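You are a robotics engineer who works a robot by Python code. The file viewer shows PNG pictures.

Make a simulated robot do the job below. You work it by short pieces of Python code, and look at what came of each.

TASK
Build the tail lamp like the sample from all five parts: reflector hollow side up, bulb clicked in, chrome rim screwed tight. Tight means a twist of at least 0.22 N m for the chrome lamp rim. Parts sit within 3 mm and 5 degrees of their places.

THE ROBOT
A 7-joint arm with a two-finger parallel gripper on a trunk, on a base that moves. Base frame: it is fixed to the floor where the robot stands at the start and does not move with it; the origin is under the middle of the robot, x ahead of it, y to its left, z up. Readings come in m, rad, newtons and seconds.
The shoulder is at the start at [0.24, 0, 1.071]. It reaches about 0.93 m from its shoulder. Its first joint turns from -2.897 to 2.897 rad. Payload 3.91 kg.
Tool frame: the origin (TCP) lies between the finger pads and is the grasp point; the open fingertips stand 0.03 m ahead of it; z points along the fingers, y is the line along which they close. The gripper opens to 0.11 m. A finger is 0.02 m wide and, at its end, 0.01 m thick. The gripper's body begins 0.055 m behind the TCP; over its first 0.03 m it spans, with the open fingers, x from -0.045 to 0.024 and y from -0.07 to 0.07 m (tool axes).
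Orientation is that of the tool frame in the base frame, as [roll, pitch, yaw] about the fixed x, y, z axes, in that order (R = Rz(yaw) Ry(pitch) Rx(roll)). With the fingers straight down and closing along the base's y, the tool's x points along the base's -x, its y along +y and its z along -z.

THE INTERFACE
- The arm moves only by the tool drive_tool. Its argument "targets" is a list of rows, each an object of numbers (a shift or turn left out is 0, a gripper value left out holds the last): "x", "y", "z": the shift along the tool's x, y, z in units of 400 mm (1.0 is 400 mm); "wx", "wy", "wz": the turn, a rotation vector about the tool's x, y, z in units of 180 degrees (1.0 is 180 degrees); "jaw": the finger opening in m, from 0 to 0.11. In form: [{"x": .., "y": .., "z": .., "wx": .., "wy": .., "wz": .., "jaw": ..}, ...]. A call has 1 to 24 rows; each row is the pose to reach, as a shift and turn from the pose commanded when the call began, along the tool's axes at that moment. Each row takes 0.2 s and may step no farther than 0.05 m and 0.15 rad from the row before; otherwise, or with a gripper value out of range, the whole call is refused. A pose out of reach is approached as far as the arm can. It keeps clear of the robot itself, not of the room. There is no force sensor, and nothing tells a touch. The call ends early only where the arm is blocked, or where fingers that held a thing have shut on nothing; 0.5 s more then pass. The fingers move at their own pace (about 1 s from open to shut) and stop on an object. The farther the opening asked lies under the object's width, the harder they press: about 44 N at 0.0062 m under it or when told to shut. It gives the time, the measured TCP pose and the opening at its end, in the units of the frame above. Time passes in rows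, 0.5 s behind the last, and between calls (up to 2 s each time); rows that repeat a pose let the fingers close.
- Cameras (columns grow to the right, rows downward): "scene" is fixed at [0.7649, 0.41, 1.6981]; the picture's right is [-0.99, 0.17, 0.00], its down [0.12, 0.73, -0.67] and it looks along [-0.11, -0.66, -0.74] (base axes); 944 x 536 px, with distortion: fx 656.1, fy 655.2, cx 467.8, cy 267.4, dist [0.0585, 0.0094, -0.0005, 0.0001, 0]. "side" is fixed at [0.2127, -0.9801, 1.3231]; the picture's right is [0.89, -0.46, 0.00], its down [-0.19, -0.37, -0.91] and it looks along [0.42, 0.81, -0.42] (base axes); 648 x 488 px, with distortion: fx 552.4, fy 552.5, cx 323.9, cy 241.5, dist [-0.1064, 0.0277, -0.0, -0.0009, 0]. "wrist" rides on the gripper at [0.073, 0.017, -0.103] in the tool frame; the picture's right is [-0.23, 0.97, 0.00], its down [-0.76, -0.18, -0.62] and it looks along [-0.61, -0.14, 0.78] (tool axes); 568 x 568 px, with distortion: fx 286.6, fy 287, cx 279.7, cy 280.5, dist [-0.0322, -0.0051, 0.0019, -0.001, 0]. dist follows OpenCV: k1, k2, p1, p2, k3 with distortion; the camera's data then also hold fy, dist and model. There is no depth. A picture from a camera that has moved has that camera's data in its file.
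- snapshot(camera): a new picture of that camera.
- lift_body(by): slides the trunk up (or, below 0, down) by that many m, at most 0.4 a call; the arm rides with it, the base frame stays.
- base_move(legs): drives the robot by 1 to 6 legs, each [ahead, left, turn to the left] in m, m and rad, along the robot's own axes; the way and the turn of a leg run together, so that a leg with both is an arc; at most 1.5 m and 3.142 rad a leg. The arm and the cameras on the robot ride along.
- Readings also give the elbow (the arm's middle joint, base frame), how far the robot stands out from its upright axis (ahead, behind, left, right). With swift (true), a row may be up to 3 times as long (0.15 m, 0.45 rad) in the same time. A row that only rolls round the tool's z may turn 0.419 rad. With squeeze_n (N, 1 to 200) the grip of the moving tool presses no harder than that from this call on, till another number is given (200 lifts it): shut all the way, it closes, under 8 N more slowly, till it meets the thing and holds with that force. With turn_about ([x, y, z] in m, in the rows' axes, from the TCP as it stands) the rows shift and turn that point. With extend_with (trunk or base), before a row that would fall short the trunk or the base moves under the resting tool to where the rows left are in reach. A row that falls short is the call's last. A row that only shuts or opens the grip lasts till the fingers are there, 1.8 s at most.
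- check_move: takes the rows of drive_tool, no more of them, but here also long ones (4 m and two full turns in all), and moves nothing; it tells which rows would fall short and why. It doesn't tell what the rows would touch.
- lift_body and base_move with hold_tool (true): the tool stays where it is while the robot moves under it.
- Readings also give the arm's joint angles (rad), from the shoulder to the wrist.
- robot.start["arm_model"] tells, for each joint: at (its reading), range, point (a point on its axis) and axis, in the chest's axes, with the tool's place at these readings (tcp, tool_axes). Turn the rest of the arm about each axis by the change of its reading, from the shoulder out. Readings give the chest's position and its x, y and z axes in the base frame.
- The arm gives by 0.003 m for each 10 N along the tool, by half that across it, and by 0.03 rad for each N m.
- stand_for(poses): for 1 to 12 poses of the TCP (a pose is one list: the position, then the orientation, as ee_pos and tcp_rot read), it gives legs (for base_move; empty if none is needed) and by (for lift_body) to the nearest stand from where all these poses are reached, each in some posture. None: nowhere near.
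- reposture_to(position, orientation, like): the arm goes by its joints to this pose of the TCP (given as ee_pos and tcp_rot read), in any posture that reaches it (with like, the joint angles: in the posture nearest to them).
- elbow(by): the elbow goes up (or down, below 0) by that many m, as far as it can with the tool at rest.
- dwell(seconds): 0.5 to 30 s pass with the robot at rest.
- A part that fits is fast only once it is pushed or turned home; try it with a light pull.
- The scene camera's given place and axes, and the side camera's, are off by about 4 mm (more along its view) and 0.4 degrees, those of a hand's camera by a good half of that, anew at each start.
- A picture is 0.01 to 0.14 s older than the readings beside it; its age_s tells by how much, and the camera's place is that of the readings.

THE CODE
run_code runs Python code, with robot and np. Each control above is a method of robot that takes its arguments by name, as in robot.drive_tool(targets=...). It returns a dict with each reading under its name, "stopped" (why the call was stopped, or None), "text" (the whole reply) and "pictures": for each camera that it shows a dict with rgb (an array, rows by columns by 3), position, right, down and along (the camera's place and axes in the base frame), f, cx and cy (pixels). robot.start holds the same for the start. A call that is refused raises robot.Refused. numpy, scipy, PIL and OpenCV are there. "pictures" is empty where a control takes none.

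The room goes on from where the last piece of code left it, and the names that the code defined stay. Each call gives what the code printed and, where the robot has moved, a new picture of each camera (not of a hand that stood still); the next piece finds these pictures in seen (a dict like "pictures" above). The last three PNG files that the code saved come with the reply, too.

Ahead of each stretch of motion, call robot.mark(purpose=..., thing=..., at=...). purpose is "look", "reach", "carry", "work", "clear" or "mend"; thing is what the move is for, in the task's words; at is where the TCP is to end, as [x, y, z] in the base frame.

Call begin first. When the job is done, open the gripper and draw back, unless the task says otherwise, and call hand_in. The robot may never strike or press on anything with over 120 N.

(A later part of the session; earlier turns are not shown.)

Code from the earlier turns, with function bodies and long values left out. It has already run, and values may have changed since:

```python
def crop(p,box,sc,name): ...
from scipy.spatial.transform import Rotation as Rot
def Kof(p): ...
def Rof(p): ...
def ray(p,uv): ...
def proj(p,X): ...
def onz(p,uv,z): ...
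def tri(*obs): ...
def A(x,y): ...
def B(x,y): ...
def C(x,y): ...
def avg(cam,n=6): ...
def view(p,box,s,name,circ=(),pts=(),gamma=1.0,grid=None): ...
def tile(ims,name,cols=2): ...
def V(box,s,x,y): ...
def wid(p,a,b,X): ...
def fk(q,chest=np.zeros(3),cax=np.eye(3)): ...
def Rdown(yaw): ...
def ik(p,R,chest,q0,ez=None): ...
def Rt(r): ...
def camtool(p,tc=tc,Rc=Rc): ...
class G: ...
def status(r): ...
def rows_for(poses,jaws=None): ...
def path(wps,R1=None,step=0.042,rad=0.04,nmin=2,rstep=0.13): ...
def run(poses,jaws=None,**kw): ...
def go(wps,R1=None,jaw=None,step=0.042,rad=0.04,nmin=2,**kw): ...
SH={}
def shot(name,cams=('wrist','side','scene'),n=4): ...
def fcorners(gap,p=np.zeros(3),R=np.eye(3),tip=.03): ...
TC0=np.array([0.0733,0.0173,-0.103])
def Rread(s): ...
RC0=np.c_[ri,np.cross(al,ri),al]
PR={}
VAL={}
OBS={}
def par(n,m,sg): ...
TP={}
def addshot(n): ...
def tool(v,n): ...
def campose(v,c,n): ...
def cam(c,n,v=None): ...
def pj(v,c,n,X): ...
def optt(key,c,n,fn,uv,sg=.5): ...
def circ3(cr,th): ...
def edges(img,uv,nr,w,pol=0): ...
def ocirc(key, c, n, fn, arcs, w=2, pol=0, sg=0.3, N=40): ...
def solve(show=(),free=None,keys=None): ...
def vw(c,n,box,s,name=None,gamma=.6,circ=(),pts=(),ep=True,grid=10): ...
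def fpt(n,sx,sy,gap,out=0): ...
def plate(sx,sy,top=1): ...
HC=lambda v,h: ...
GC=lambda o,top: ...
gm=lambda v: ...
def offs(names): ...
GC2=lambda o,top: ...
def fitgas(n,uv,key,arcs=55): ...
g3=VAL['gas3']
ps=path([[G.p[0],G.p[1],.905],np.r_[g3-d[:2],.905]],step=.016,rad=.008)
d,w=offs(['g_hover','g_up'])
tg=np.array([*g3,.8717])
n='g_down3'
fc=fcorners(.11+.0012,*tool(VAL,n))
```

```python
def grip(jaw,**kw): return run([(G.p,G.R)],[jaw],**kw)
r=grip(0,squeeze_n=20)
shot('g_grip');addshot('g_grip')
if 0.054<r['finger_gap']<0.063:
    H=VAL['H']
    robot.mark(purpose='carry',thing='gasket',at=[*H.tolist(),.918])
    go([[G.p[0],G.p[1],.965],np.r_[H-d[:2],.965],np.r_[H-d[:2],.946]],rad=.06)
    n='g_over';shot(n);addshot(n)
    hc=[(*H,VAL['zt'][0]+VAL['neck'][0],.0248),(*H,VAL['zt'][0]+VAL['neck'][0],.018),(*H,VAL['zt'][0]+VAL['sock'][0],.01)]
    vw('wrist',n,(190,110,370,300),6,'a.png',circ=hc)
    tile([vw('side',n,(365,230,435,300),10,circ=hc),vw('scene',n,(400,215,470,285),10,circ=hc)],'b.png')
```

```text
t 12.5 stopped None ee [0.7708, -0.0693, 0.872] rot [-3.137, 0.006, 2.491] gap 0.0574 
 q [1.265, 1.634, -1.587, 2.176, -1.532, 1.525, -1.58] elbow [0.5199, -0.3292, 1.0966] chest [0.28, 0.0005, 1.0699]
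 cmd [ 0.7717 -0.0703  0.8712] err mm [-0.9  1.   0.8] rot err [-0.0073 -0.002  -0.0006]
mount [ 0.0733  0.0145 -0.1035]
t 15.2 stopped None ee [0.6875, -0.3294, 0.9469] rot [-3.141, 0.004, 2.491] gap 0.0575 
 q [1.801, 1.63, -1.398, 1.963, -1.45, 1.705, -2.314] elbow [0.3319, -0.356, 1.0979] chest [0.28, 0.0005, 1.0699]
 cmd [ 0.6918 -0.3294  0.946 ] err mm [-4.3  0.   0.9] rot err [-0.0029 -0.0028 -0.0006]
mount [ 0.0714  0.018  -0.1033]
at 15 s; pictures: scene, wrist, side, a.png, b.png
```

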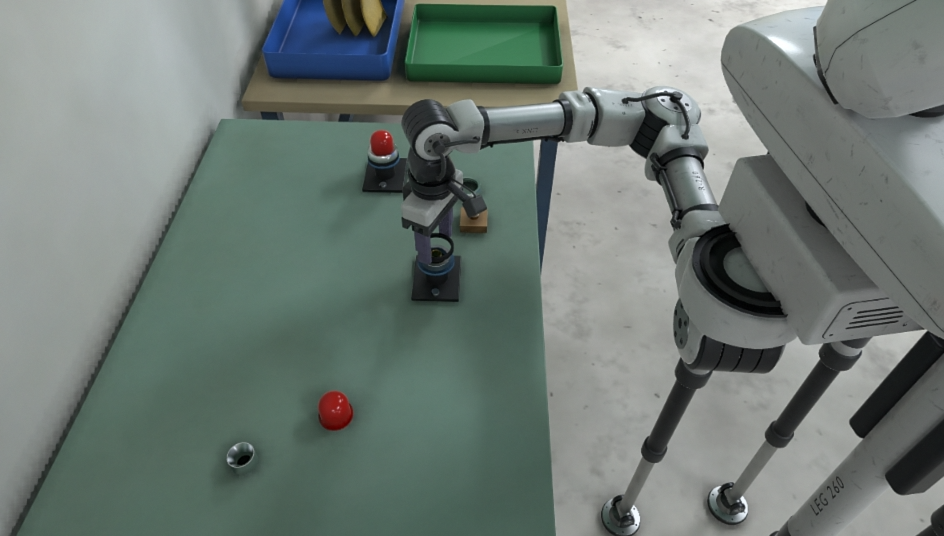

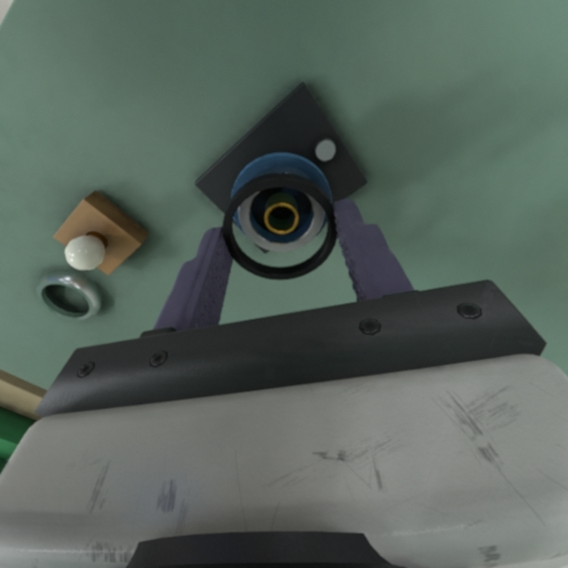

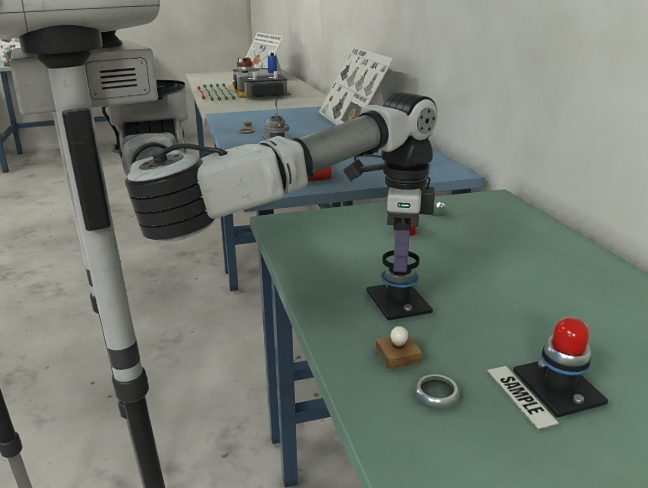

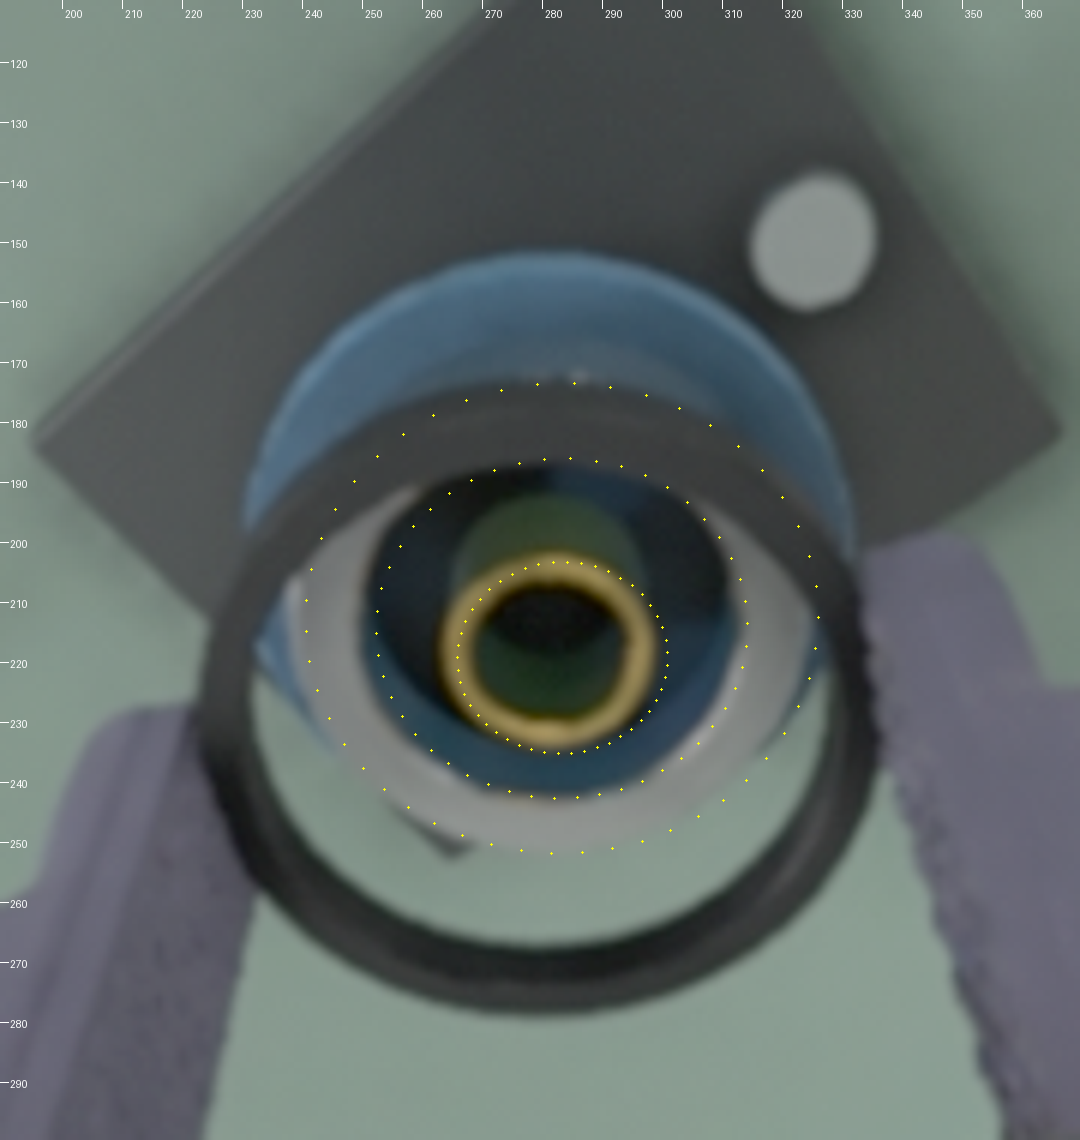

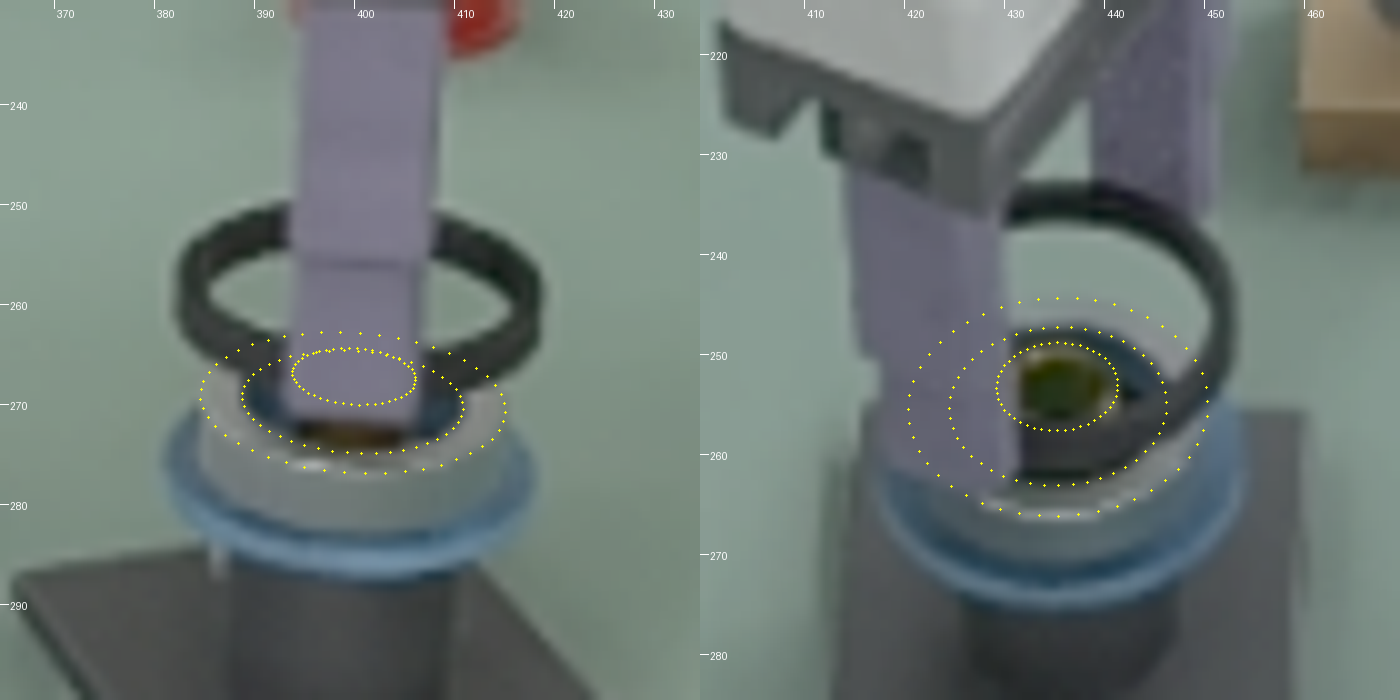

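```python
def fkshot(n):
    r=SH[n]['r'];ch=np.array([0.14 if n=='start' else .28,0,1.071]);return fk(np.array(r['joint angles']),ch)[:2]
def cmp(names=None):
    for n in names or SH:
        s=SH[n];w=s['wrist'];R2=Rof(w)@RC0.T;pc,Rc_=s['cmd'];pf,Rf=fkshot(n);rv=lambda R:(Rot.from_matrix(R@Rc_.T).as_rotvec()*1000).round(1)
        print(n.ljust(8),'ee',((s['r']['ee_pos']-pc)*1000).round(1),'cam',((w['position']-R2@TC0-pc)*1000).round(1),'fk',((pf-pc)*1000).round(1),'fit',((tool(VAL,n)[0]-pc)*1000).round(1),'|',rv(Rread(s)),rv(R2),rv(Rf),rv(tool(VAL,n)[1]))
for n in SH: PR['T'+n]=(np.zeros(6),np.array([.0007]*3+[.0015]*3))
n='g_over'
optt('pl1','wrist',n,plate(-1,-1,1),(194.8,184),.7);optt('pl2','wrist',n,plate(1,1,1),(367.3,181.7),.7);optt('pl3','wrist',n,plate(1,-1,1),(265.2,253),.7)
optt('sockc','wrist',n,lambda v:HC(v,v['sock'][0]),(281,218.3),.5)
par('fl',[.047,.0305,.003],[.003,.001,.001]);par('well',.045,.01)
HCi=lambda k,i,dz=0:(lambda v:(v['H'][0],v['H'][1],v['zt'][0]+v[k][0]+dz,v[k][i]))
NB=lambda v:(*v['H'],v['zt'][0]+v['fl'][0],v['neck'][1]); FB=lambda v:(*v['H'],v['zt'][0]+v['fl'][0]-v['fl'][2],v['fl'][1])
F3=lambda o,top:(lambda v:(v['gas3'][0],v['gas3'][1],v['zt'][0]+top*v['gasd'][2],v['gasd'][0 if o else 1]))
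par('gh',[0,0,.0316],[.002,.0002,.002])
def held(key,n):
    def f(v):
        p,R=tool(v,n);return p+R@v[key][:3]
    return f
def GH(n,o,top): return lambda v:(*(held('gh',n)(v)+[0,0,top*v['gasd'][2]]),v['gasd'][0 if o else 1])
OBS[('gh_table','x','g_grip')]=lambda v:np.array([(held('gh','g_grip')(v)[2]-v['zt'][0])/.0002])
OBS[('same','x','g_grip')]=lambda v:(tool(v,'g_grip')[0]-tool(v,'g_down3')[0])/.0001
solve()
for it in range(2):
    w=2 if it==0 else 1.3
    for m in('g_up','g_down3'):
        c='wrist';ocirc('go0',c,m,F3(1,0),[(-75,75)],w,1);ocirc('go1',c,m,F3(1,1),[(100,260)],w,1);ocirc('gi1',c,m,F3(0,1),[(-60,60)],w,-1);ocirc('gi0',c,m,F3(0,0),[(120,240)],w,-1)
    c='wrist'
    ocirc('so',c,n,HCi('sock',1),[(0,350)],w,(-1,-1,0));ocirc('si',c,n,HCi('sock',2),[(0,350)],w,(1,1,0))
    ocirc('ni',c,n,HCi('neck',2),[(65,295)],w,1);ocirc('no',c,n,HCi('neck',1),[(100,125),(235,260)],w,(-1,0,0))
    ocirc('fl',c,n,HCi('fl',1),[(-80,-65),(65,80)],w,(0,0,-1));ocirc('flb',c,n,FB,[(-50,50)],w,(0,0,-1))
    ocirc('go1',c,n,GH(n,1,1),[(125,235)],w,1);ocirc('gi0',c,n,GH(n,0,0),[(120,240)],w,-1);ocirc('go0',c,n,GH(n,1,0),[(-55,55)],w,(0,0,1))
    c='side';ocirc('go1',c,n,GH(n,1,1),[(95,150),(210,265)],w,1);ocirc('go0',c,n,GH(n,1,0),[(55,85),(-85,-55)],w,1);ocirc('gi0',c,n,GH(n,0,0),[(115,145),(215,245)],1.3,-1)
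    c='scene';ocirc('go1',c,n,GH(n,1,1),[(95,190)],1.3,1);ocirc('gi0',c,n,GH(n,0,0),[(110,190)],1.3,-1)
    c='scene';ocirc('ni',c,'start',HCi('neck',2),[(0,350)],1.2,1);ocirc('flb',c,'start',FB,[(-80,80)],1.5,(0,0,-1));ocirc('no',c,'start',HCi('neck',1),[(-100,100)],1.2,(-1,0,0))
    c='side';ocirc('ni',c,'start',HCi('neck',2),[(-130,130)],1.2,1);ocirc('flb',c,'start',FB,[(-80,80)],1.5,(1,0,-1));ocirc('nb',c,'start',NB,[(-80,80)],1.5,(-1,0,1))
    solve(['zt','gasd','H','neck','sock','fl','gh','mount','fing','bulb','rim','refl'] if it else [])
print('held',held('gh',n)(VAL),'H-held',VAL['H']-held('gh',n)(VAL)[:2])
cmp()
hc=[f(VAL) for f in(HCi('sock',1),HCi('sock',2),HCi('neck',1),HCi('neck',2),NB,FB,GH(n,1,0),GH(n,0,1))]
vw('wrist',n,(210,140,350,290),7,'a.png',circ=hc,gamma=.5)
tile([vw('side',n,(370,240,430,300),12,circ=hc[2:]),vw('scene',n,(405,222,465,282),12,circ=hc[2:])],'b.png')
vw('wrist',n,(25,180,165,330),7,'c.png',pts=[VAL['bulb'],VAL['rim']])
```

```text
bad: []
bad: [(('gi1', 'wrist', 'g_down'), 1.2), (('gi1', 'wrist', 'g_up'), 1.4), (('no', 'wrist', 'g_over'), 2.6), (('go0', 'wrist', 'g_over'), 1.8)]
zt [0.8404] +-mm [0.67]
gasd [0.0299 0.0253 0.0063] +-mm [0.09 0.07 0.13]
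H [ 0.6896 -0.3287] +-mm [0.55 0.62]
neck [0.0592 0.0249 0.0184] +-mm [0.37 0.11 0.09]
sock [0.063  0.0099 0.0077] +-mm [0.39 0.08 0.08]
fl [0.0471 0.0312 0.0033] +-mm [0.43 0.12 0.36]
gh [ 0.0003 -0.0001  0.0315] +-mm [0.28 0.11 0.61]
mount [-0.0003 -0.0003 -0.0026  0.0003 -0.0029  0.0006] +-mm [0.39 0.23 0.65 1.26 1.95 1.22]
fing [0.0096 0.03   0.0006] +-mm [0.09 0.39 0.19]
bulb [ 0.6029 -0.454   0.8742] +-mm [0.84 1.03 0.86]
rim [ 0.6003 -0.5477  0.8517] +-mm [1.05 1.25 0.99]
refl [ 0.9948 -0.0428  0.861 ] +-mm [0.91 0.92 1.22]
bad: [(('gi1', 'wrist', 'g_down'), 1.2)]
held [ 0.6889 -0.3292  0.9154] H-held [0.0006 0.0005]
start    ee [0. 0. 0.] cam [-0.5  0.3 -0.3] fk [ 0.2 -0.2 -0.2] fit [0.1 0.2 0.1] | [0. 0. 0.] [-1.6  0.3  0.5] [-1.8 -1.9  0.7] [-1.4 -0.5  1.3]
base     ee [0. 0. 0.] cam [-0.5  0.1  1.1] fk [-0.2 -0.   0.5] fit [-0.4  0.   0.5] | [0. 0. 0.] [-1.4 -0.1  0.4] [-1.8 -1.9 -1.3] [-0.7  0.2 -0.2]
g_hover  ee [-0.9  0.4  0.7] cam [-0.9  0.7  0.2] fk [-0.4  0.4  0.9] fit [-1.   0.6  1. ] | [ 0.5 -0.4 -2.6] [ 1.3 -0.6 -0.7] [-1.7 -2.4 -3.3] [ 1.2 -0.9 -2.2]
g_down   ee [0.1 2.3 6.8] cam [ 0.1 -0.1  6.5] fk [ 0.5 -0.   6. ] fit [-0.6  0.7  6.3] | [-12.1   1.6  -1.6] [-12.3   4.3  -0.2] [-13.    1.   -3.9] [-12.7   3.3  -1. ]
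g_down2  ee [-1.3 -0.   6.6] cam [-1.3  0.9  6.5] fk [ 0.2 -0.4  5.9] fit [-1.4  0.3  6.2] | [-8.   3.6 -0.6] [-10.4   6.    1.3] [-9.   3.6 -2. ] [-9.6  4.8  0.3]
g_up     ee [-1.7  1.4  0.8] cam [-2.6 -0.  -0.5] fk [-1.5 -0.7  0.6] fit [-2.1  0.7  0.4] | [-4.5 -1.6 -0.6] [-1.4  0.8  0.3] [-4.  -2.5 -4. ] [-2.8 -0.5 -0.1]
g_down3  ee [-1.1  1.2  0.7] cam [-3.  -0.7  0.9] fk [-0.9 -0.7  0.8] fit [-1.9  0.2  0.7] | [-6.1 -0.4 -0.6] [-3.8  0.2 -0.6] [-5.2 -1.2 -4.1] [-4.4 -0.5 -0.6]
g_grip   ee [-0.9  1.   0.8] cam [-2.8 -0.9  1. ] fk [-0.9 -0.7  0.8] fit [-1.9  0.2  0.7] | [-7.3 -2.  -0.6] [-3.8 -0.1 -0.7] [-5.2 -1.2 -2.1] [-5.5 -1.  -0.6]
g_over   ee [-4.3  0.   0.9] cam [-2.4 -0.1  1. ] fk [-2.7 -0.5  0.6] fit [-2.6  0.2  1. ] | [-2.9 -2.8 -0.6] [-0.6 -0.8  3.2] [-0.6 -2.4 -2.4] [-1.3 -1.6  1.1]
at 15 s; pictures: a.png, b.png, c.png
```

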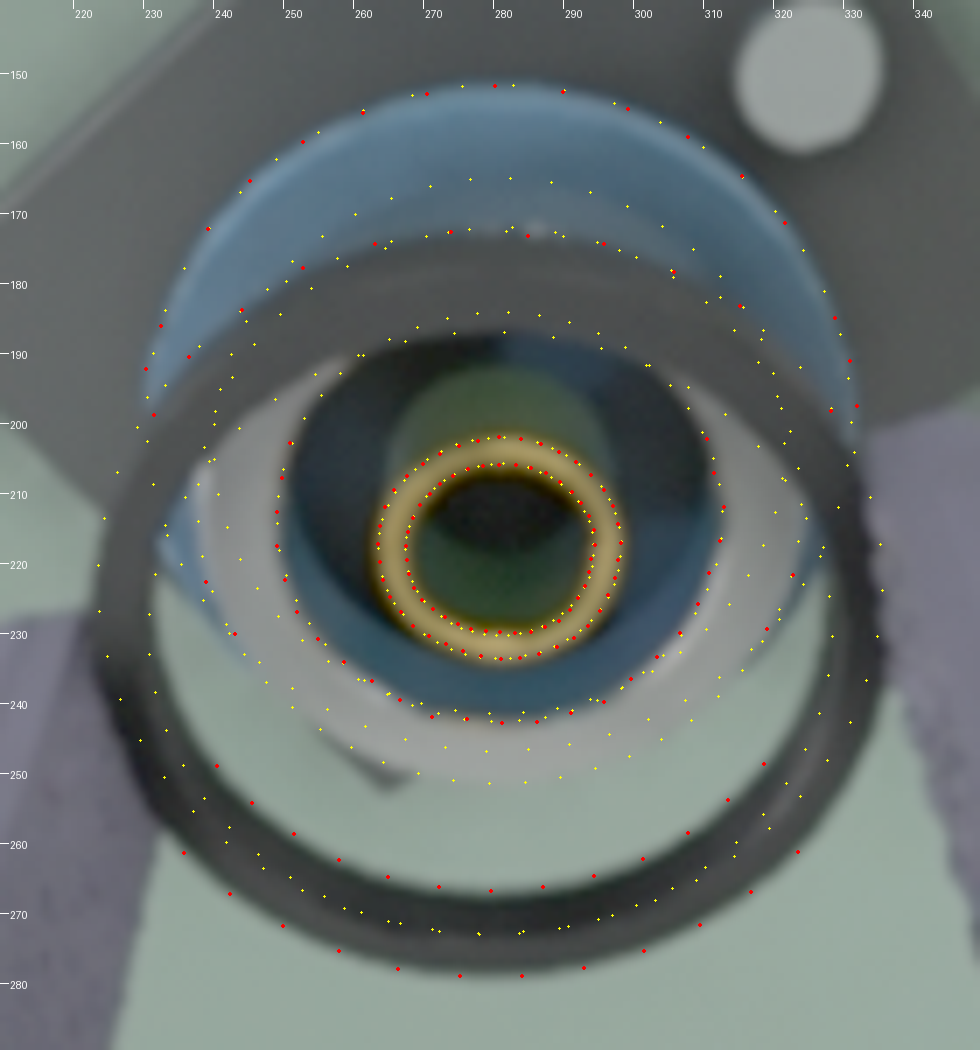

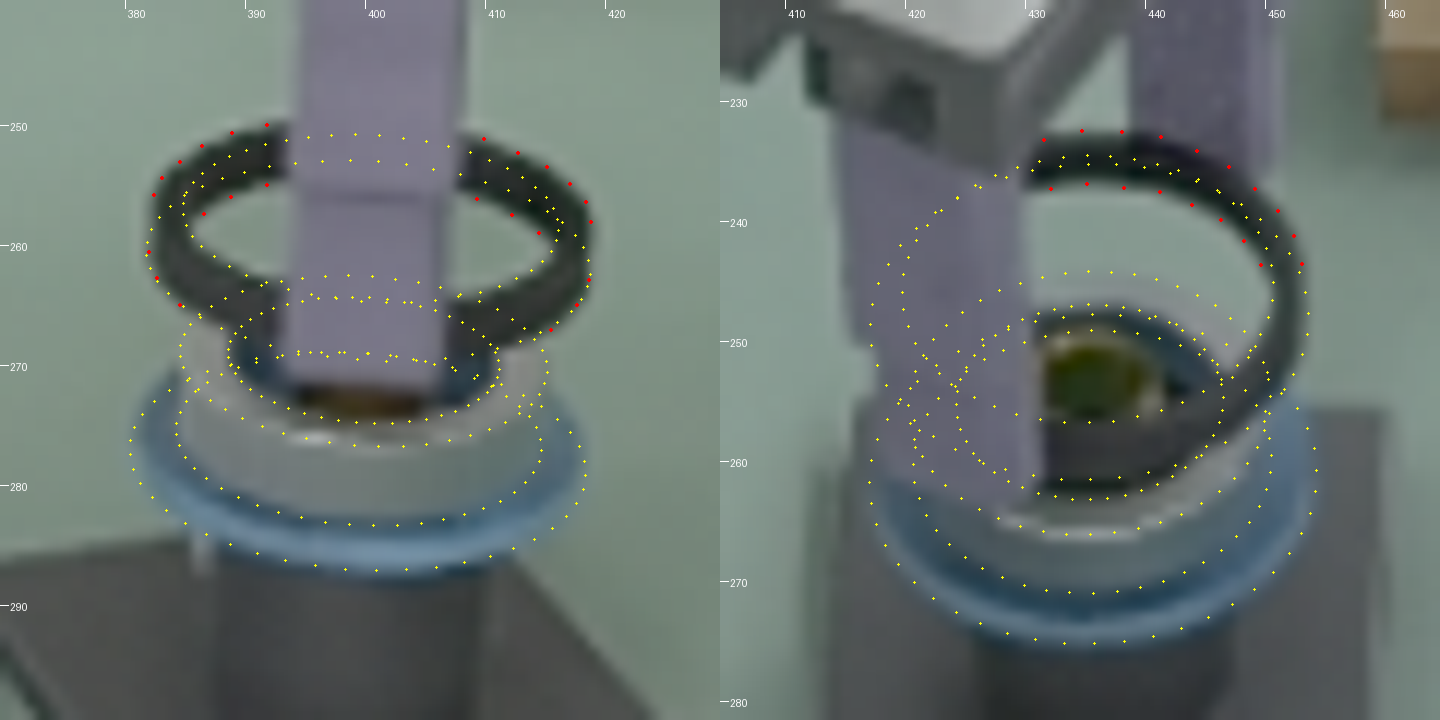

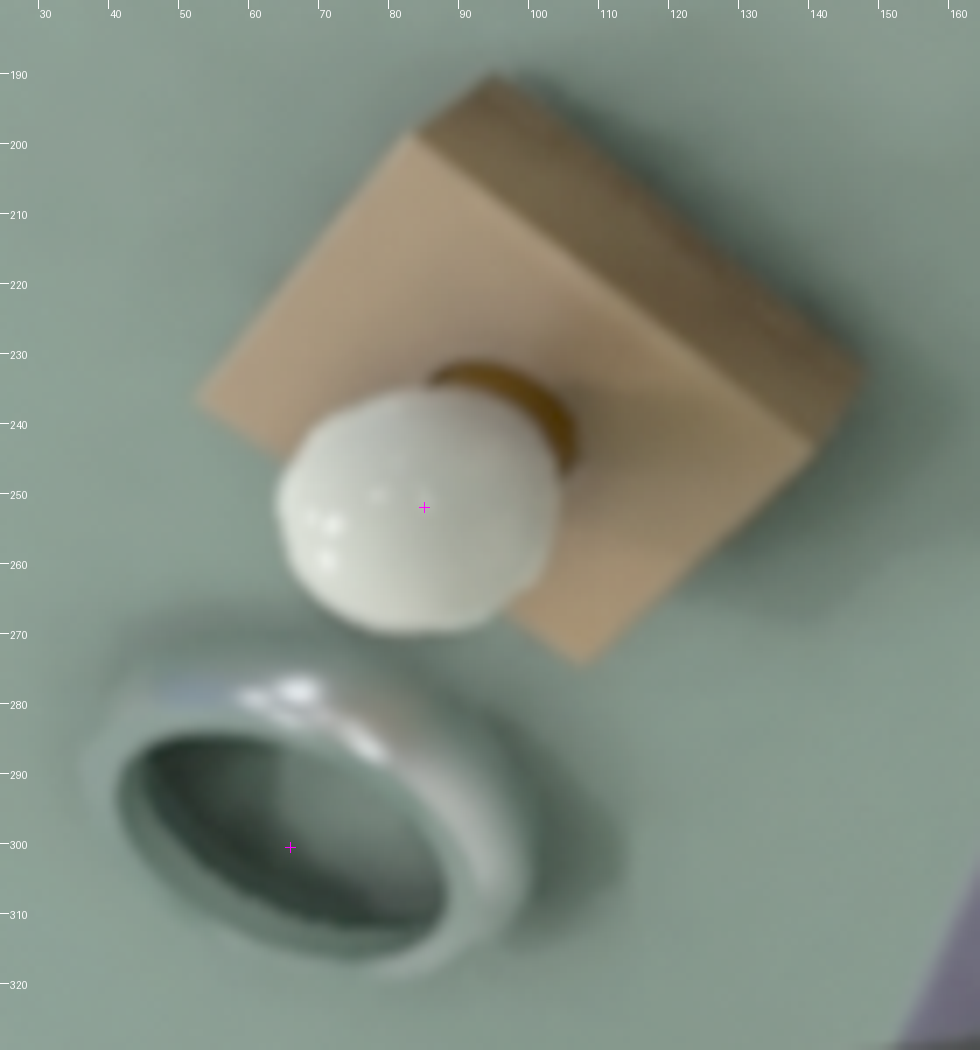

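```python
n='g_over'
WB=lambda v:(*v['H'],v['zt'][0]+v['well'][0],v['sock'][1]);WW=lambda v:(*v['H'],v['zt'][0]+v['well'][0],v['neck'][2])
par('sockb',.045,.01);SB=lambda v:(*v['H'],v['zt'][0]+v['sockb'][0],v['sock'][2])
VAL['well'][:]=.047;VAL['sockb'][:]=.047
ocirc('wb','wrist',n,WB,[(-50,50)],3,(0,-1,0));ocirc('ww','wrist',n,WW,[(115,140),(220,245)],3,(0,0,1));ocirc('sb','wrist',n,SB,[(140,220)],3,(0,1,0))
optt('b','wrist',n,'bulb',(84.2,252.1),.6)
solve(['well','sockb'],free=['well','sockb'],keys=[k for k in OBS if k[0] in('wb','ww','sb')])
hp=held('gh',n)(VAL);dxy=VAL['H']-hp[:2]
c0=G.p.copy()
go([c0+np.r_[dxy,-.007],c0+np.r_[dxy,.8972-hp[2]]],step=.006,rad=.003)
n='g_in';shot(n);addshot(n);cmp([n])
hc=[f(VAL) for f in(HCi('sock',1),HCi('neck',1),GH(n,1,0),GH(n,0,1))]
vw('wrist',n,(210,140,350,290),6,'a.png',circ=hc,gamma=.5)
tile([vw('side',n,(370,240,430,300),12,circ=hc[2:]),vw('scene',n,(405,222,465,282),12,circ=hc[2:])],'b.png')
```

```text
well [0.0485] +-mm [0.16]
sockb [0.0486] +-mm [0.21]
bad: []
t 16.2 stopped None ee [0.6891, -0.3289, 0.9326] rot [-3.137, 0.006, 2.491] gap 0.0576 
 q [1.798, 1.614, -1.426, 1.97, -1.48, 1.686, -2.311] elbow [0.3328, -0.3569, 1.0923] chest [0.2798, 0.0005, 1.0701]
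 cmd [ 0.6924 -0.3289  0.9278] err mm [-3.3  0.   4.8] rot err [-0.0073 -0.002  -0.0006]
mount [ 0.0721  0.0156 -0.1032]
g_in     ee [-3.3  0.   4.8] cam [-3.3 -1.5  4.8] fk [-1.3 -0.6  4.1] fit [-3.3 -0.7  4.8] | [-7.3 -2.  -0.6] [-3.8  0.2  3.8] [-5.6 -2.2 -0.6] [-5.6 -0.9  1.6]
at 16 s; pictures: scene, wrist, side, a.png, b.png
```

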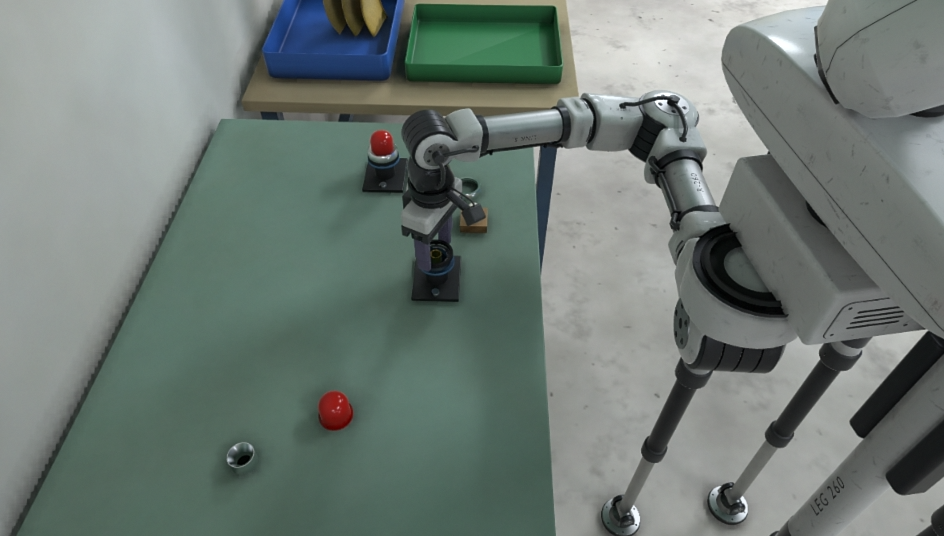

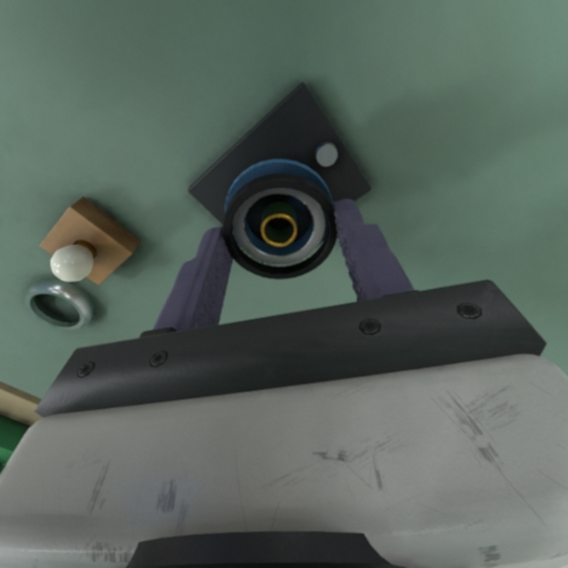

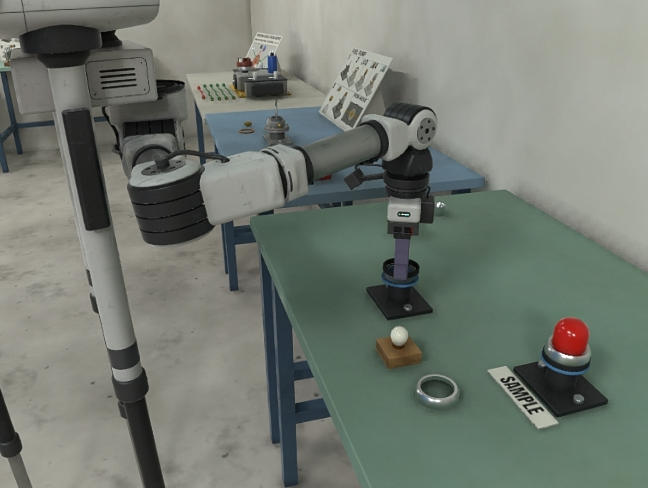

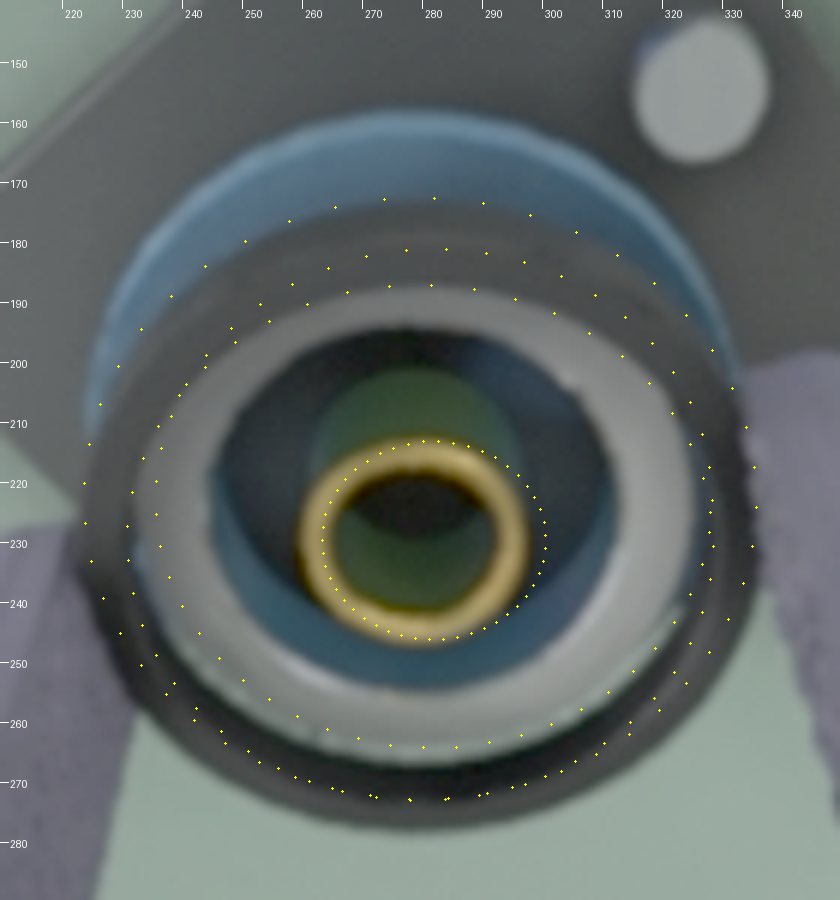

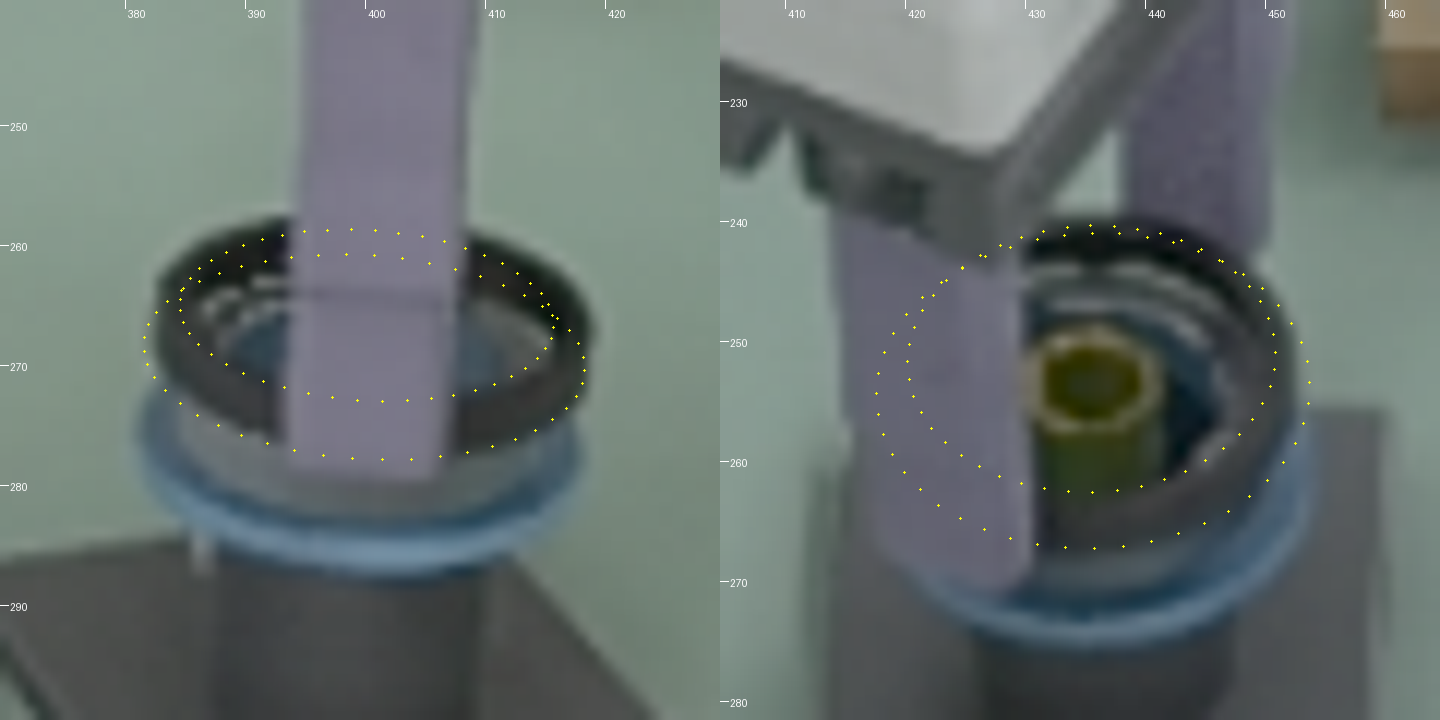

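```python
n='g_in';PR['T'+n]=(np.zeros(6),np.array([.001]*3+[.0015]*3))
optt('sockc','wrist',n,lambda v:HC(v,v['sock'][0]),(278.6,229.7),.5)
solve(free=['T'+n],keys=[k for k in OBS if k[2]==n])
for it in range(2):
    w=2 if it==0 else 1.3;c='wrist'
    ocirc('so',c,n,HCi('sock',1),[(0,350)],w,(-1,-1,0));ocirc('si',c,n,HCi('sock',2),[(0,350)],w,(1,1,0))
    ocirc('ni',c,n,HCi('neck',2),[(0,350)],w,1);ocirc('flb',c,n,FB,[(-50,50)],w,(0,0,-1))
    ocirc('go1',c,n,GH(n,1,1),[(125,235)],w,1);ocirc('gi0',c,n,GH(n,0,0),[(120,240)],w,-1);ocirc('gi1',c,n,GH(n,0,1),[(-55,55)],w,-1)
    c='side';ocirc('go1',c,n,GH(n,1,1),[(95,150),(210,265)],w,1);ocirc('go0',c,n,GH(n,1,0),[(30,85),(-85,-30)],w,1)
    c='scene';ocirc('go1',c,n,GH(n,1,1),[(95,190)],1.3,1);ocirc('go0',c,n,GH(n,1,0),[(-5,85)],1.3,1)
    solve(['zt','gasd','H','neck','sock','fl','gh','mount'] if it else [])
for m in('g_over','g_in'): print('held',held('gh',m)(VAL),'H-held',VAL['H']-held('gh',m)(VAL)[:2])
cmp(['g_over','g_in'])
hc=[f(VAL) for f in(HCi('sock',1),HCi('neck',1),GH(n,0,0))]
vw('wrist',n,(215,165,345,285),10,'a.png',gamma=.45,ep=False)
vw('wrist',n,(215,165,345,285),8,'b.png',circ=hc,gamma=.45)
```

```text
bad: []
bad: [(('gi1', 'wrist', 'g_down'), 1.2), (('go0', 'wrist', 'g_over'), 1.2), (('go1', 'wrist', 'g_in'), 1.2)]
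zt [0.8406] +-mm [0.66]
gasd [0.0299 0.0253 0.0062] +-mm [0.08 0.07 0.12]
H [ 0.6893 -0.3289] +-mm [0.49 0.55]
neck [0.0591 0.025  0.0185] +-mm [0.35 0.11 0.07]
sock [0.063  0.0098 0.0077] +-mm [0.36 0.05 0.05]
fl [0.0471 0.0312 0.0032] +-mm [0.41 0.11 0.35]
gh [ 0.0002 -0.0001  0.0316] +-mm [0.27 0.1  0.6 ]
mount [-0.0001 -0.0003 -0.0026 -0.0002 -0.0039  0.0009] +-mm [0.38 0.22 0.64 1.2  1.87 1.19]
bad: [(('gi1', 'wrist', 'g_down'), 1.2), (('go0', 'wrist', 'g_over'), 1.2), (('go1', 'wrist', 'g_in'), 1.3)]
held [ 0.6886 -0.3294  0.9155] H-held [0.0006 0.0005]
held [ 0.6901 -0.3291  0.9005] H-held [-0.0009  0.0002]
g_over   ee [-4.3  0.   0.9] cam [-2.4 -0.1  1. ] fk [-2.7 -0.5  0.6] fit [-3.  -0.   1.1] | [-2.9 -2.8 -0.6] [-0.6 -0.8  3.2] [-0.6 -2.4 -2.4] [-1.  -1.1  1.3]
g_in     ee [-3.3  0.   4.8] cam [-3.3 -1.5  4.8] fk [-1.3 -0.6  4.1] fit [-2.1 -0.1  4.4] | [-7.3 -2.  -0.6] [-3.8  0.2  3.8] [-5.6 -2.2 -0.6] [-5.7 -2.5  1.6]
at 16 s; pictures: a.png, b.png
```

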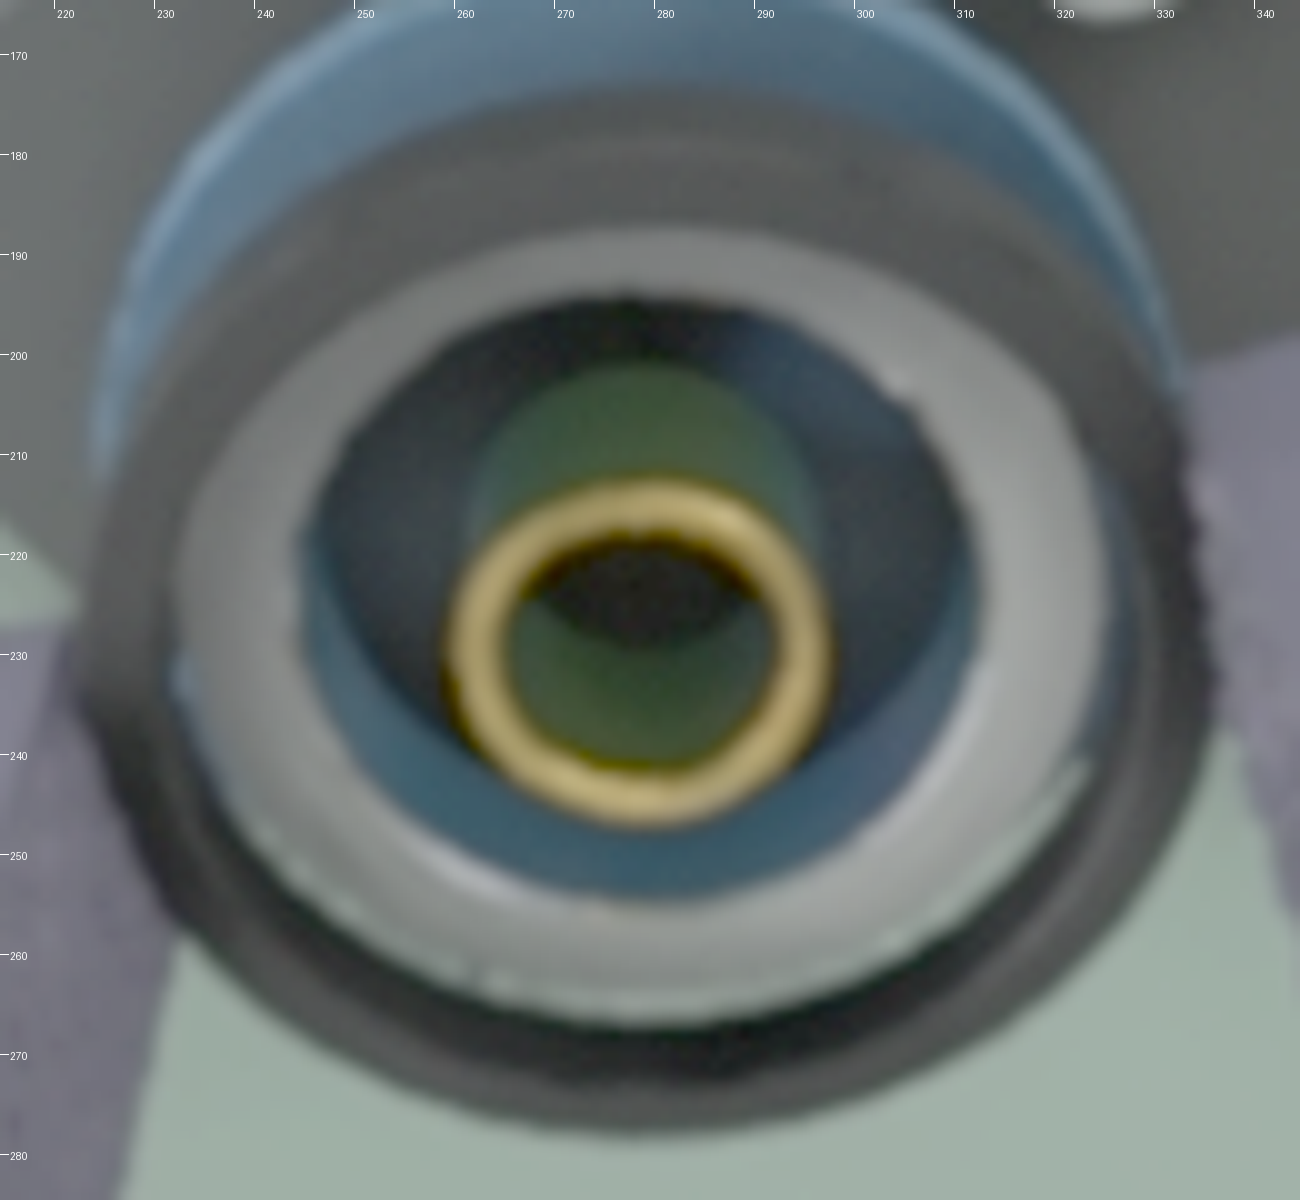

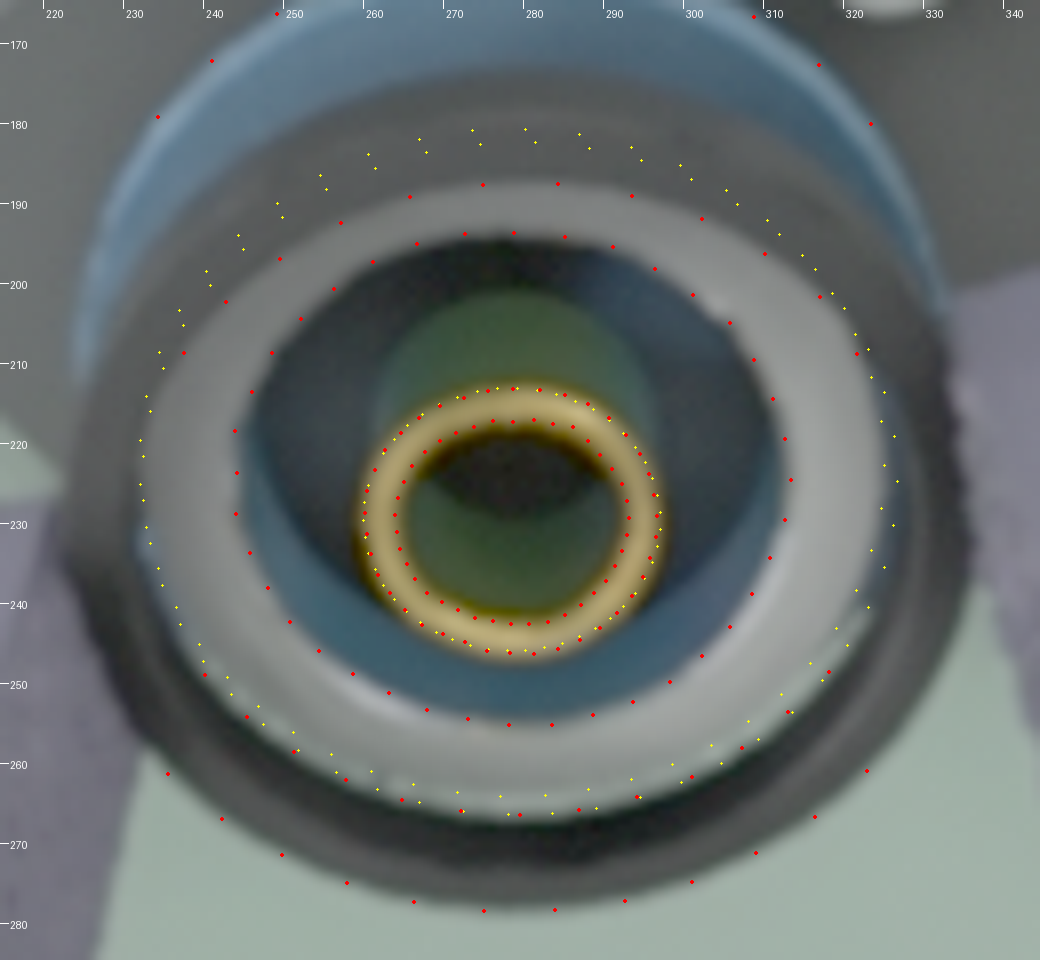

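```python
def addshot(n):
    s=SH[n];w=s['wrist'];R2=Rof(w)@RC0.T;pf,Rf=fkshot(n)
    R=Rot.from_matrix([Rread(s),R2,Rot.from_rotvec([0,.001,.002]).as_matrix()@Rf]).mean().as_matrix()
    p=(np.array(s['r']['ee_pos'])+w['position']-R2@TC0+2*(pf+[-.0005,.0004,0]))/4
    TP[n]=(p,R);par('T'+n,np.zeros(6),[.0006]*3+[.0012]*3)
def housing(n,sock=[(0,350)],ni=[(0,350)],fl=[(-50,50)],ws=(3.5,1.5,1.2)):
    c='wrist'
    for w in ws:
        if sock: ocirc('so',c,n,HCi('sock',1),sock,w,(-1,-1,0));ocirc('si',c,n,HCi('sock',2),sock,w,(1,1,0))
        if ni: ocirc('ni',c,n,HCi('neck',2),ni,w,1)
        if fl: ocirc('flb',c,n,FB,fl,w,(0,0,-1))
        solve(free=['T'+n],keys=[k for k in OBS if k[2]==n])
c0=G.p.copy()
run([(c0+[-.0004,.0001,.0024],G.R),(c0+[-.0011,.0002,.0024],G.R)])
n='g_in2';shot(n);addshot(n);housing(n);cmp([n])
print('held',held('gh',n)(VAL),'H-held',VAL['H']-held('gh',n)(VAL)[:2])
vw('wrist',n,(215,165,345,285),8,'a.png',gamma=.45,ep=False)
```

```text
t 16.9 stopped None ee [0.6895, -0.328, 0.9317] rot [3.141, 0.004, 2.491] gap 0.0574 
 q [1.803, 1.614, -1.422, 1.972, -1.475, 1.686, -2.311] elbow [0.3321, -0.3571, 1.0913] chest [0.28, 0.0005, 1.0698]
 cmd [ 0.6913 -0.3287  0.9302] err mm [-1.8  0.7  1.5] rot err [-0.0019 -0.0035 -0.0006]
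mount [ 0.0723  0.0175 -0.1038]
bad: []
bad: []
bad: []
g_in2    ee [-1.8  0.7  1.5] cam [-0.8  0.8  2.1] fk [-1.5 -0.8  3.2] fit [-1.9  0.4  2.5] | [-1.9 -3.5 -0.6] [ 1.7 -3.1  1.9] [-1.9 -5.1 -2.9] [-0.8 -3.4  0.1]
held [ 0.6893 -0.3283  0.901 ] H-held [-0.0001 -0.0006]
at 17 s; pictures: scene, wrist, side, a.png
```

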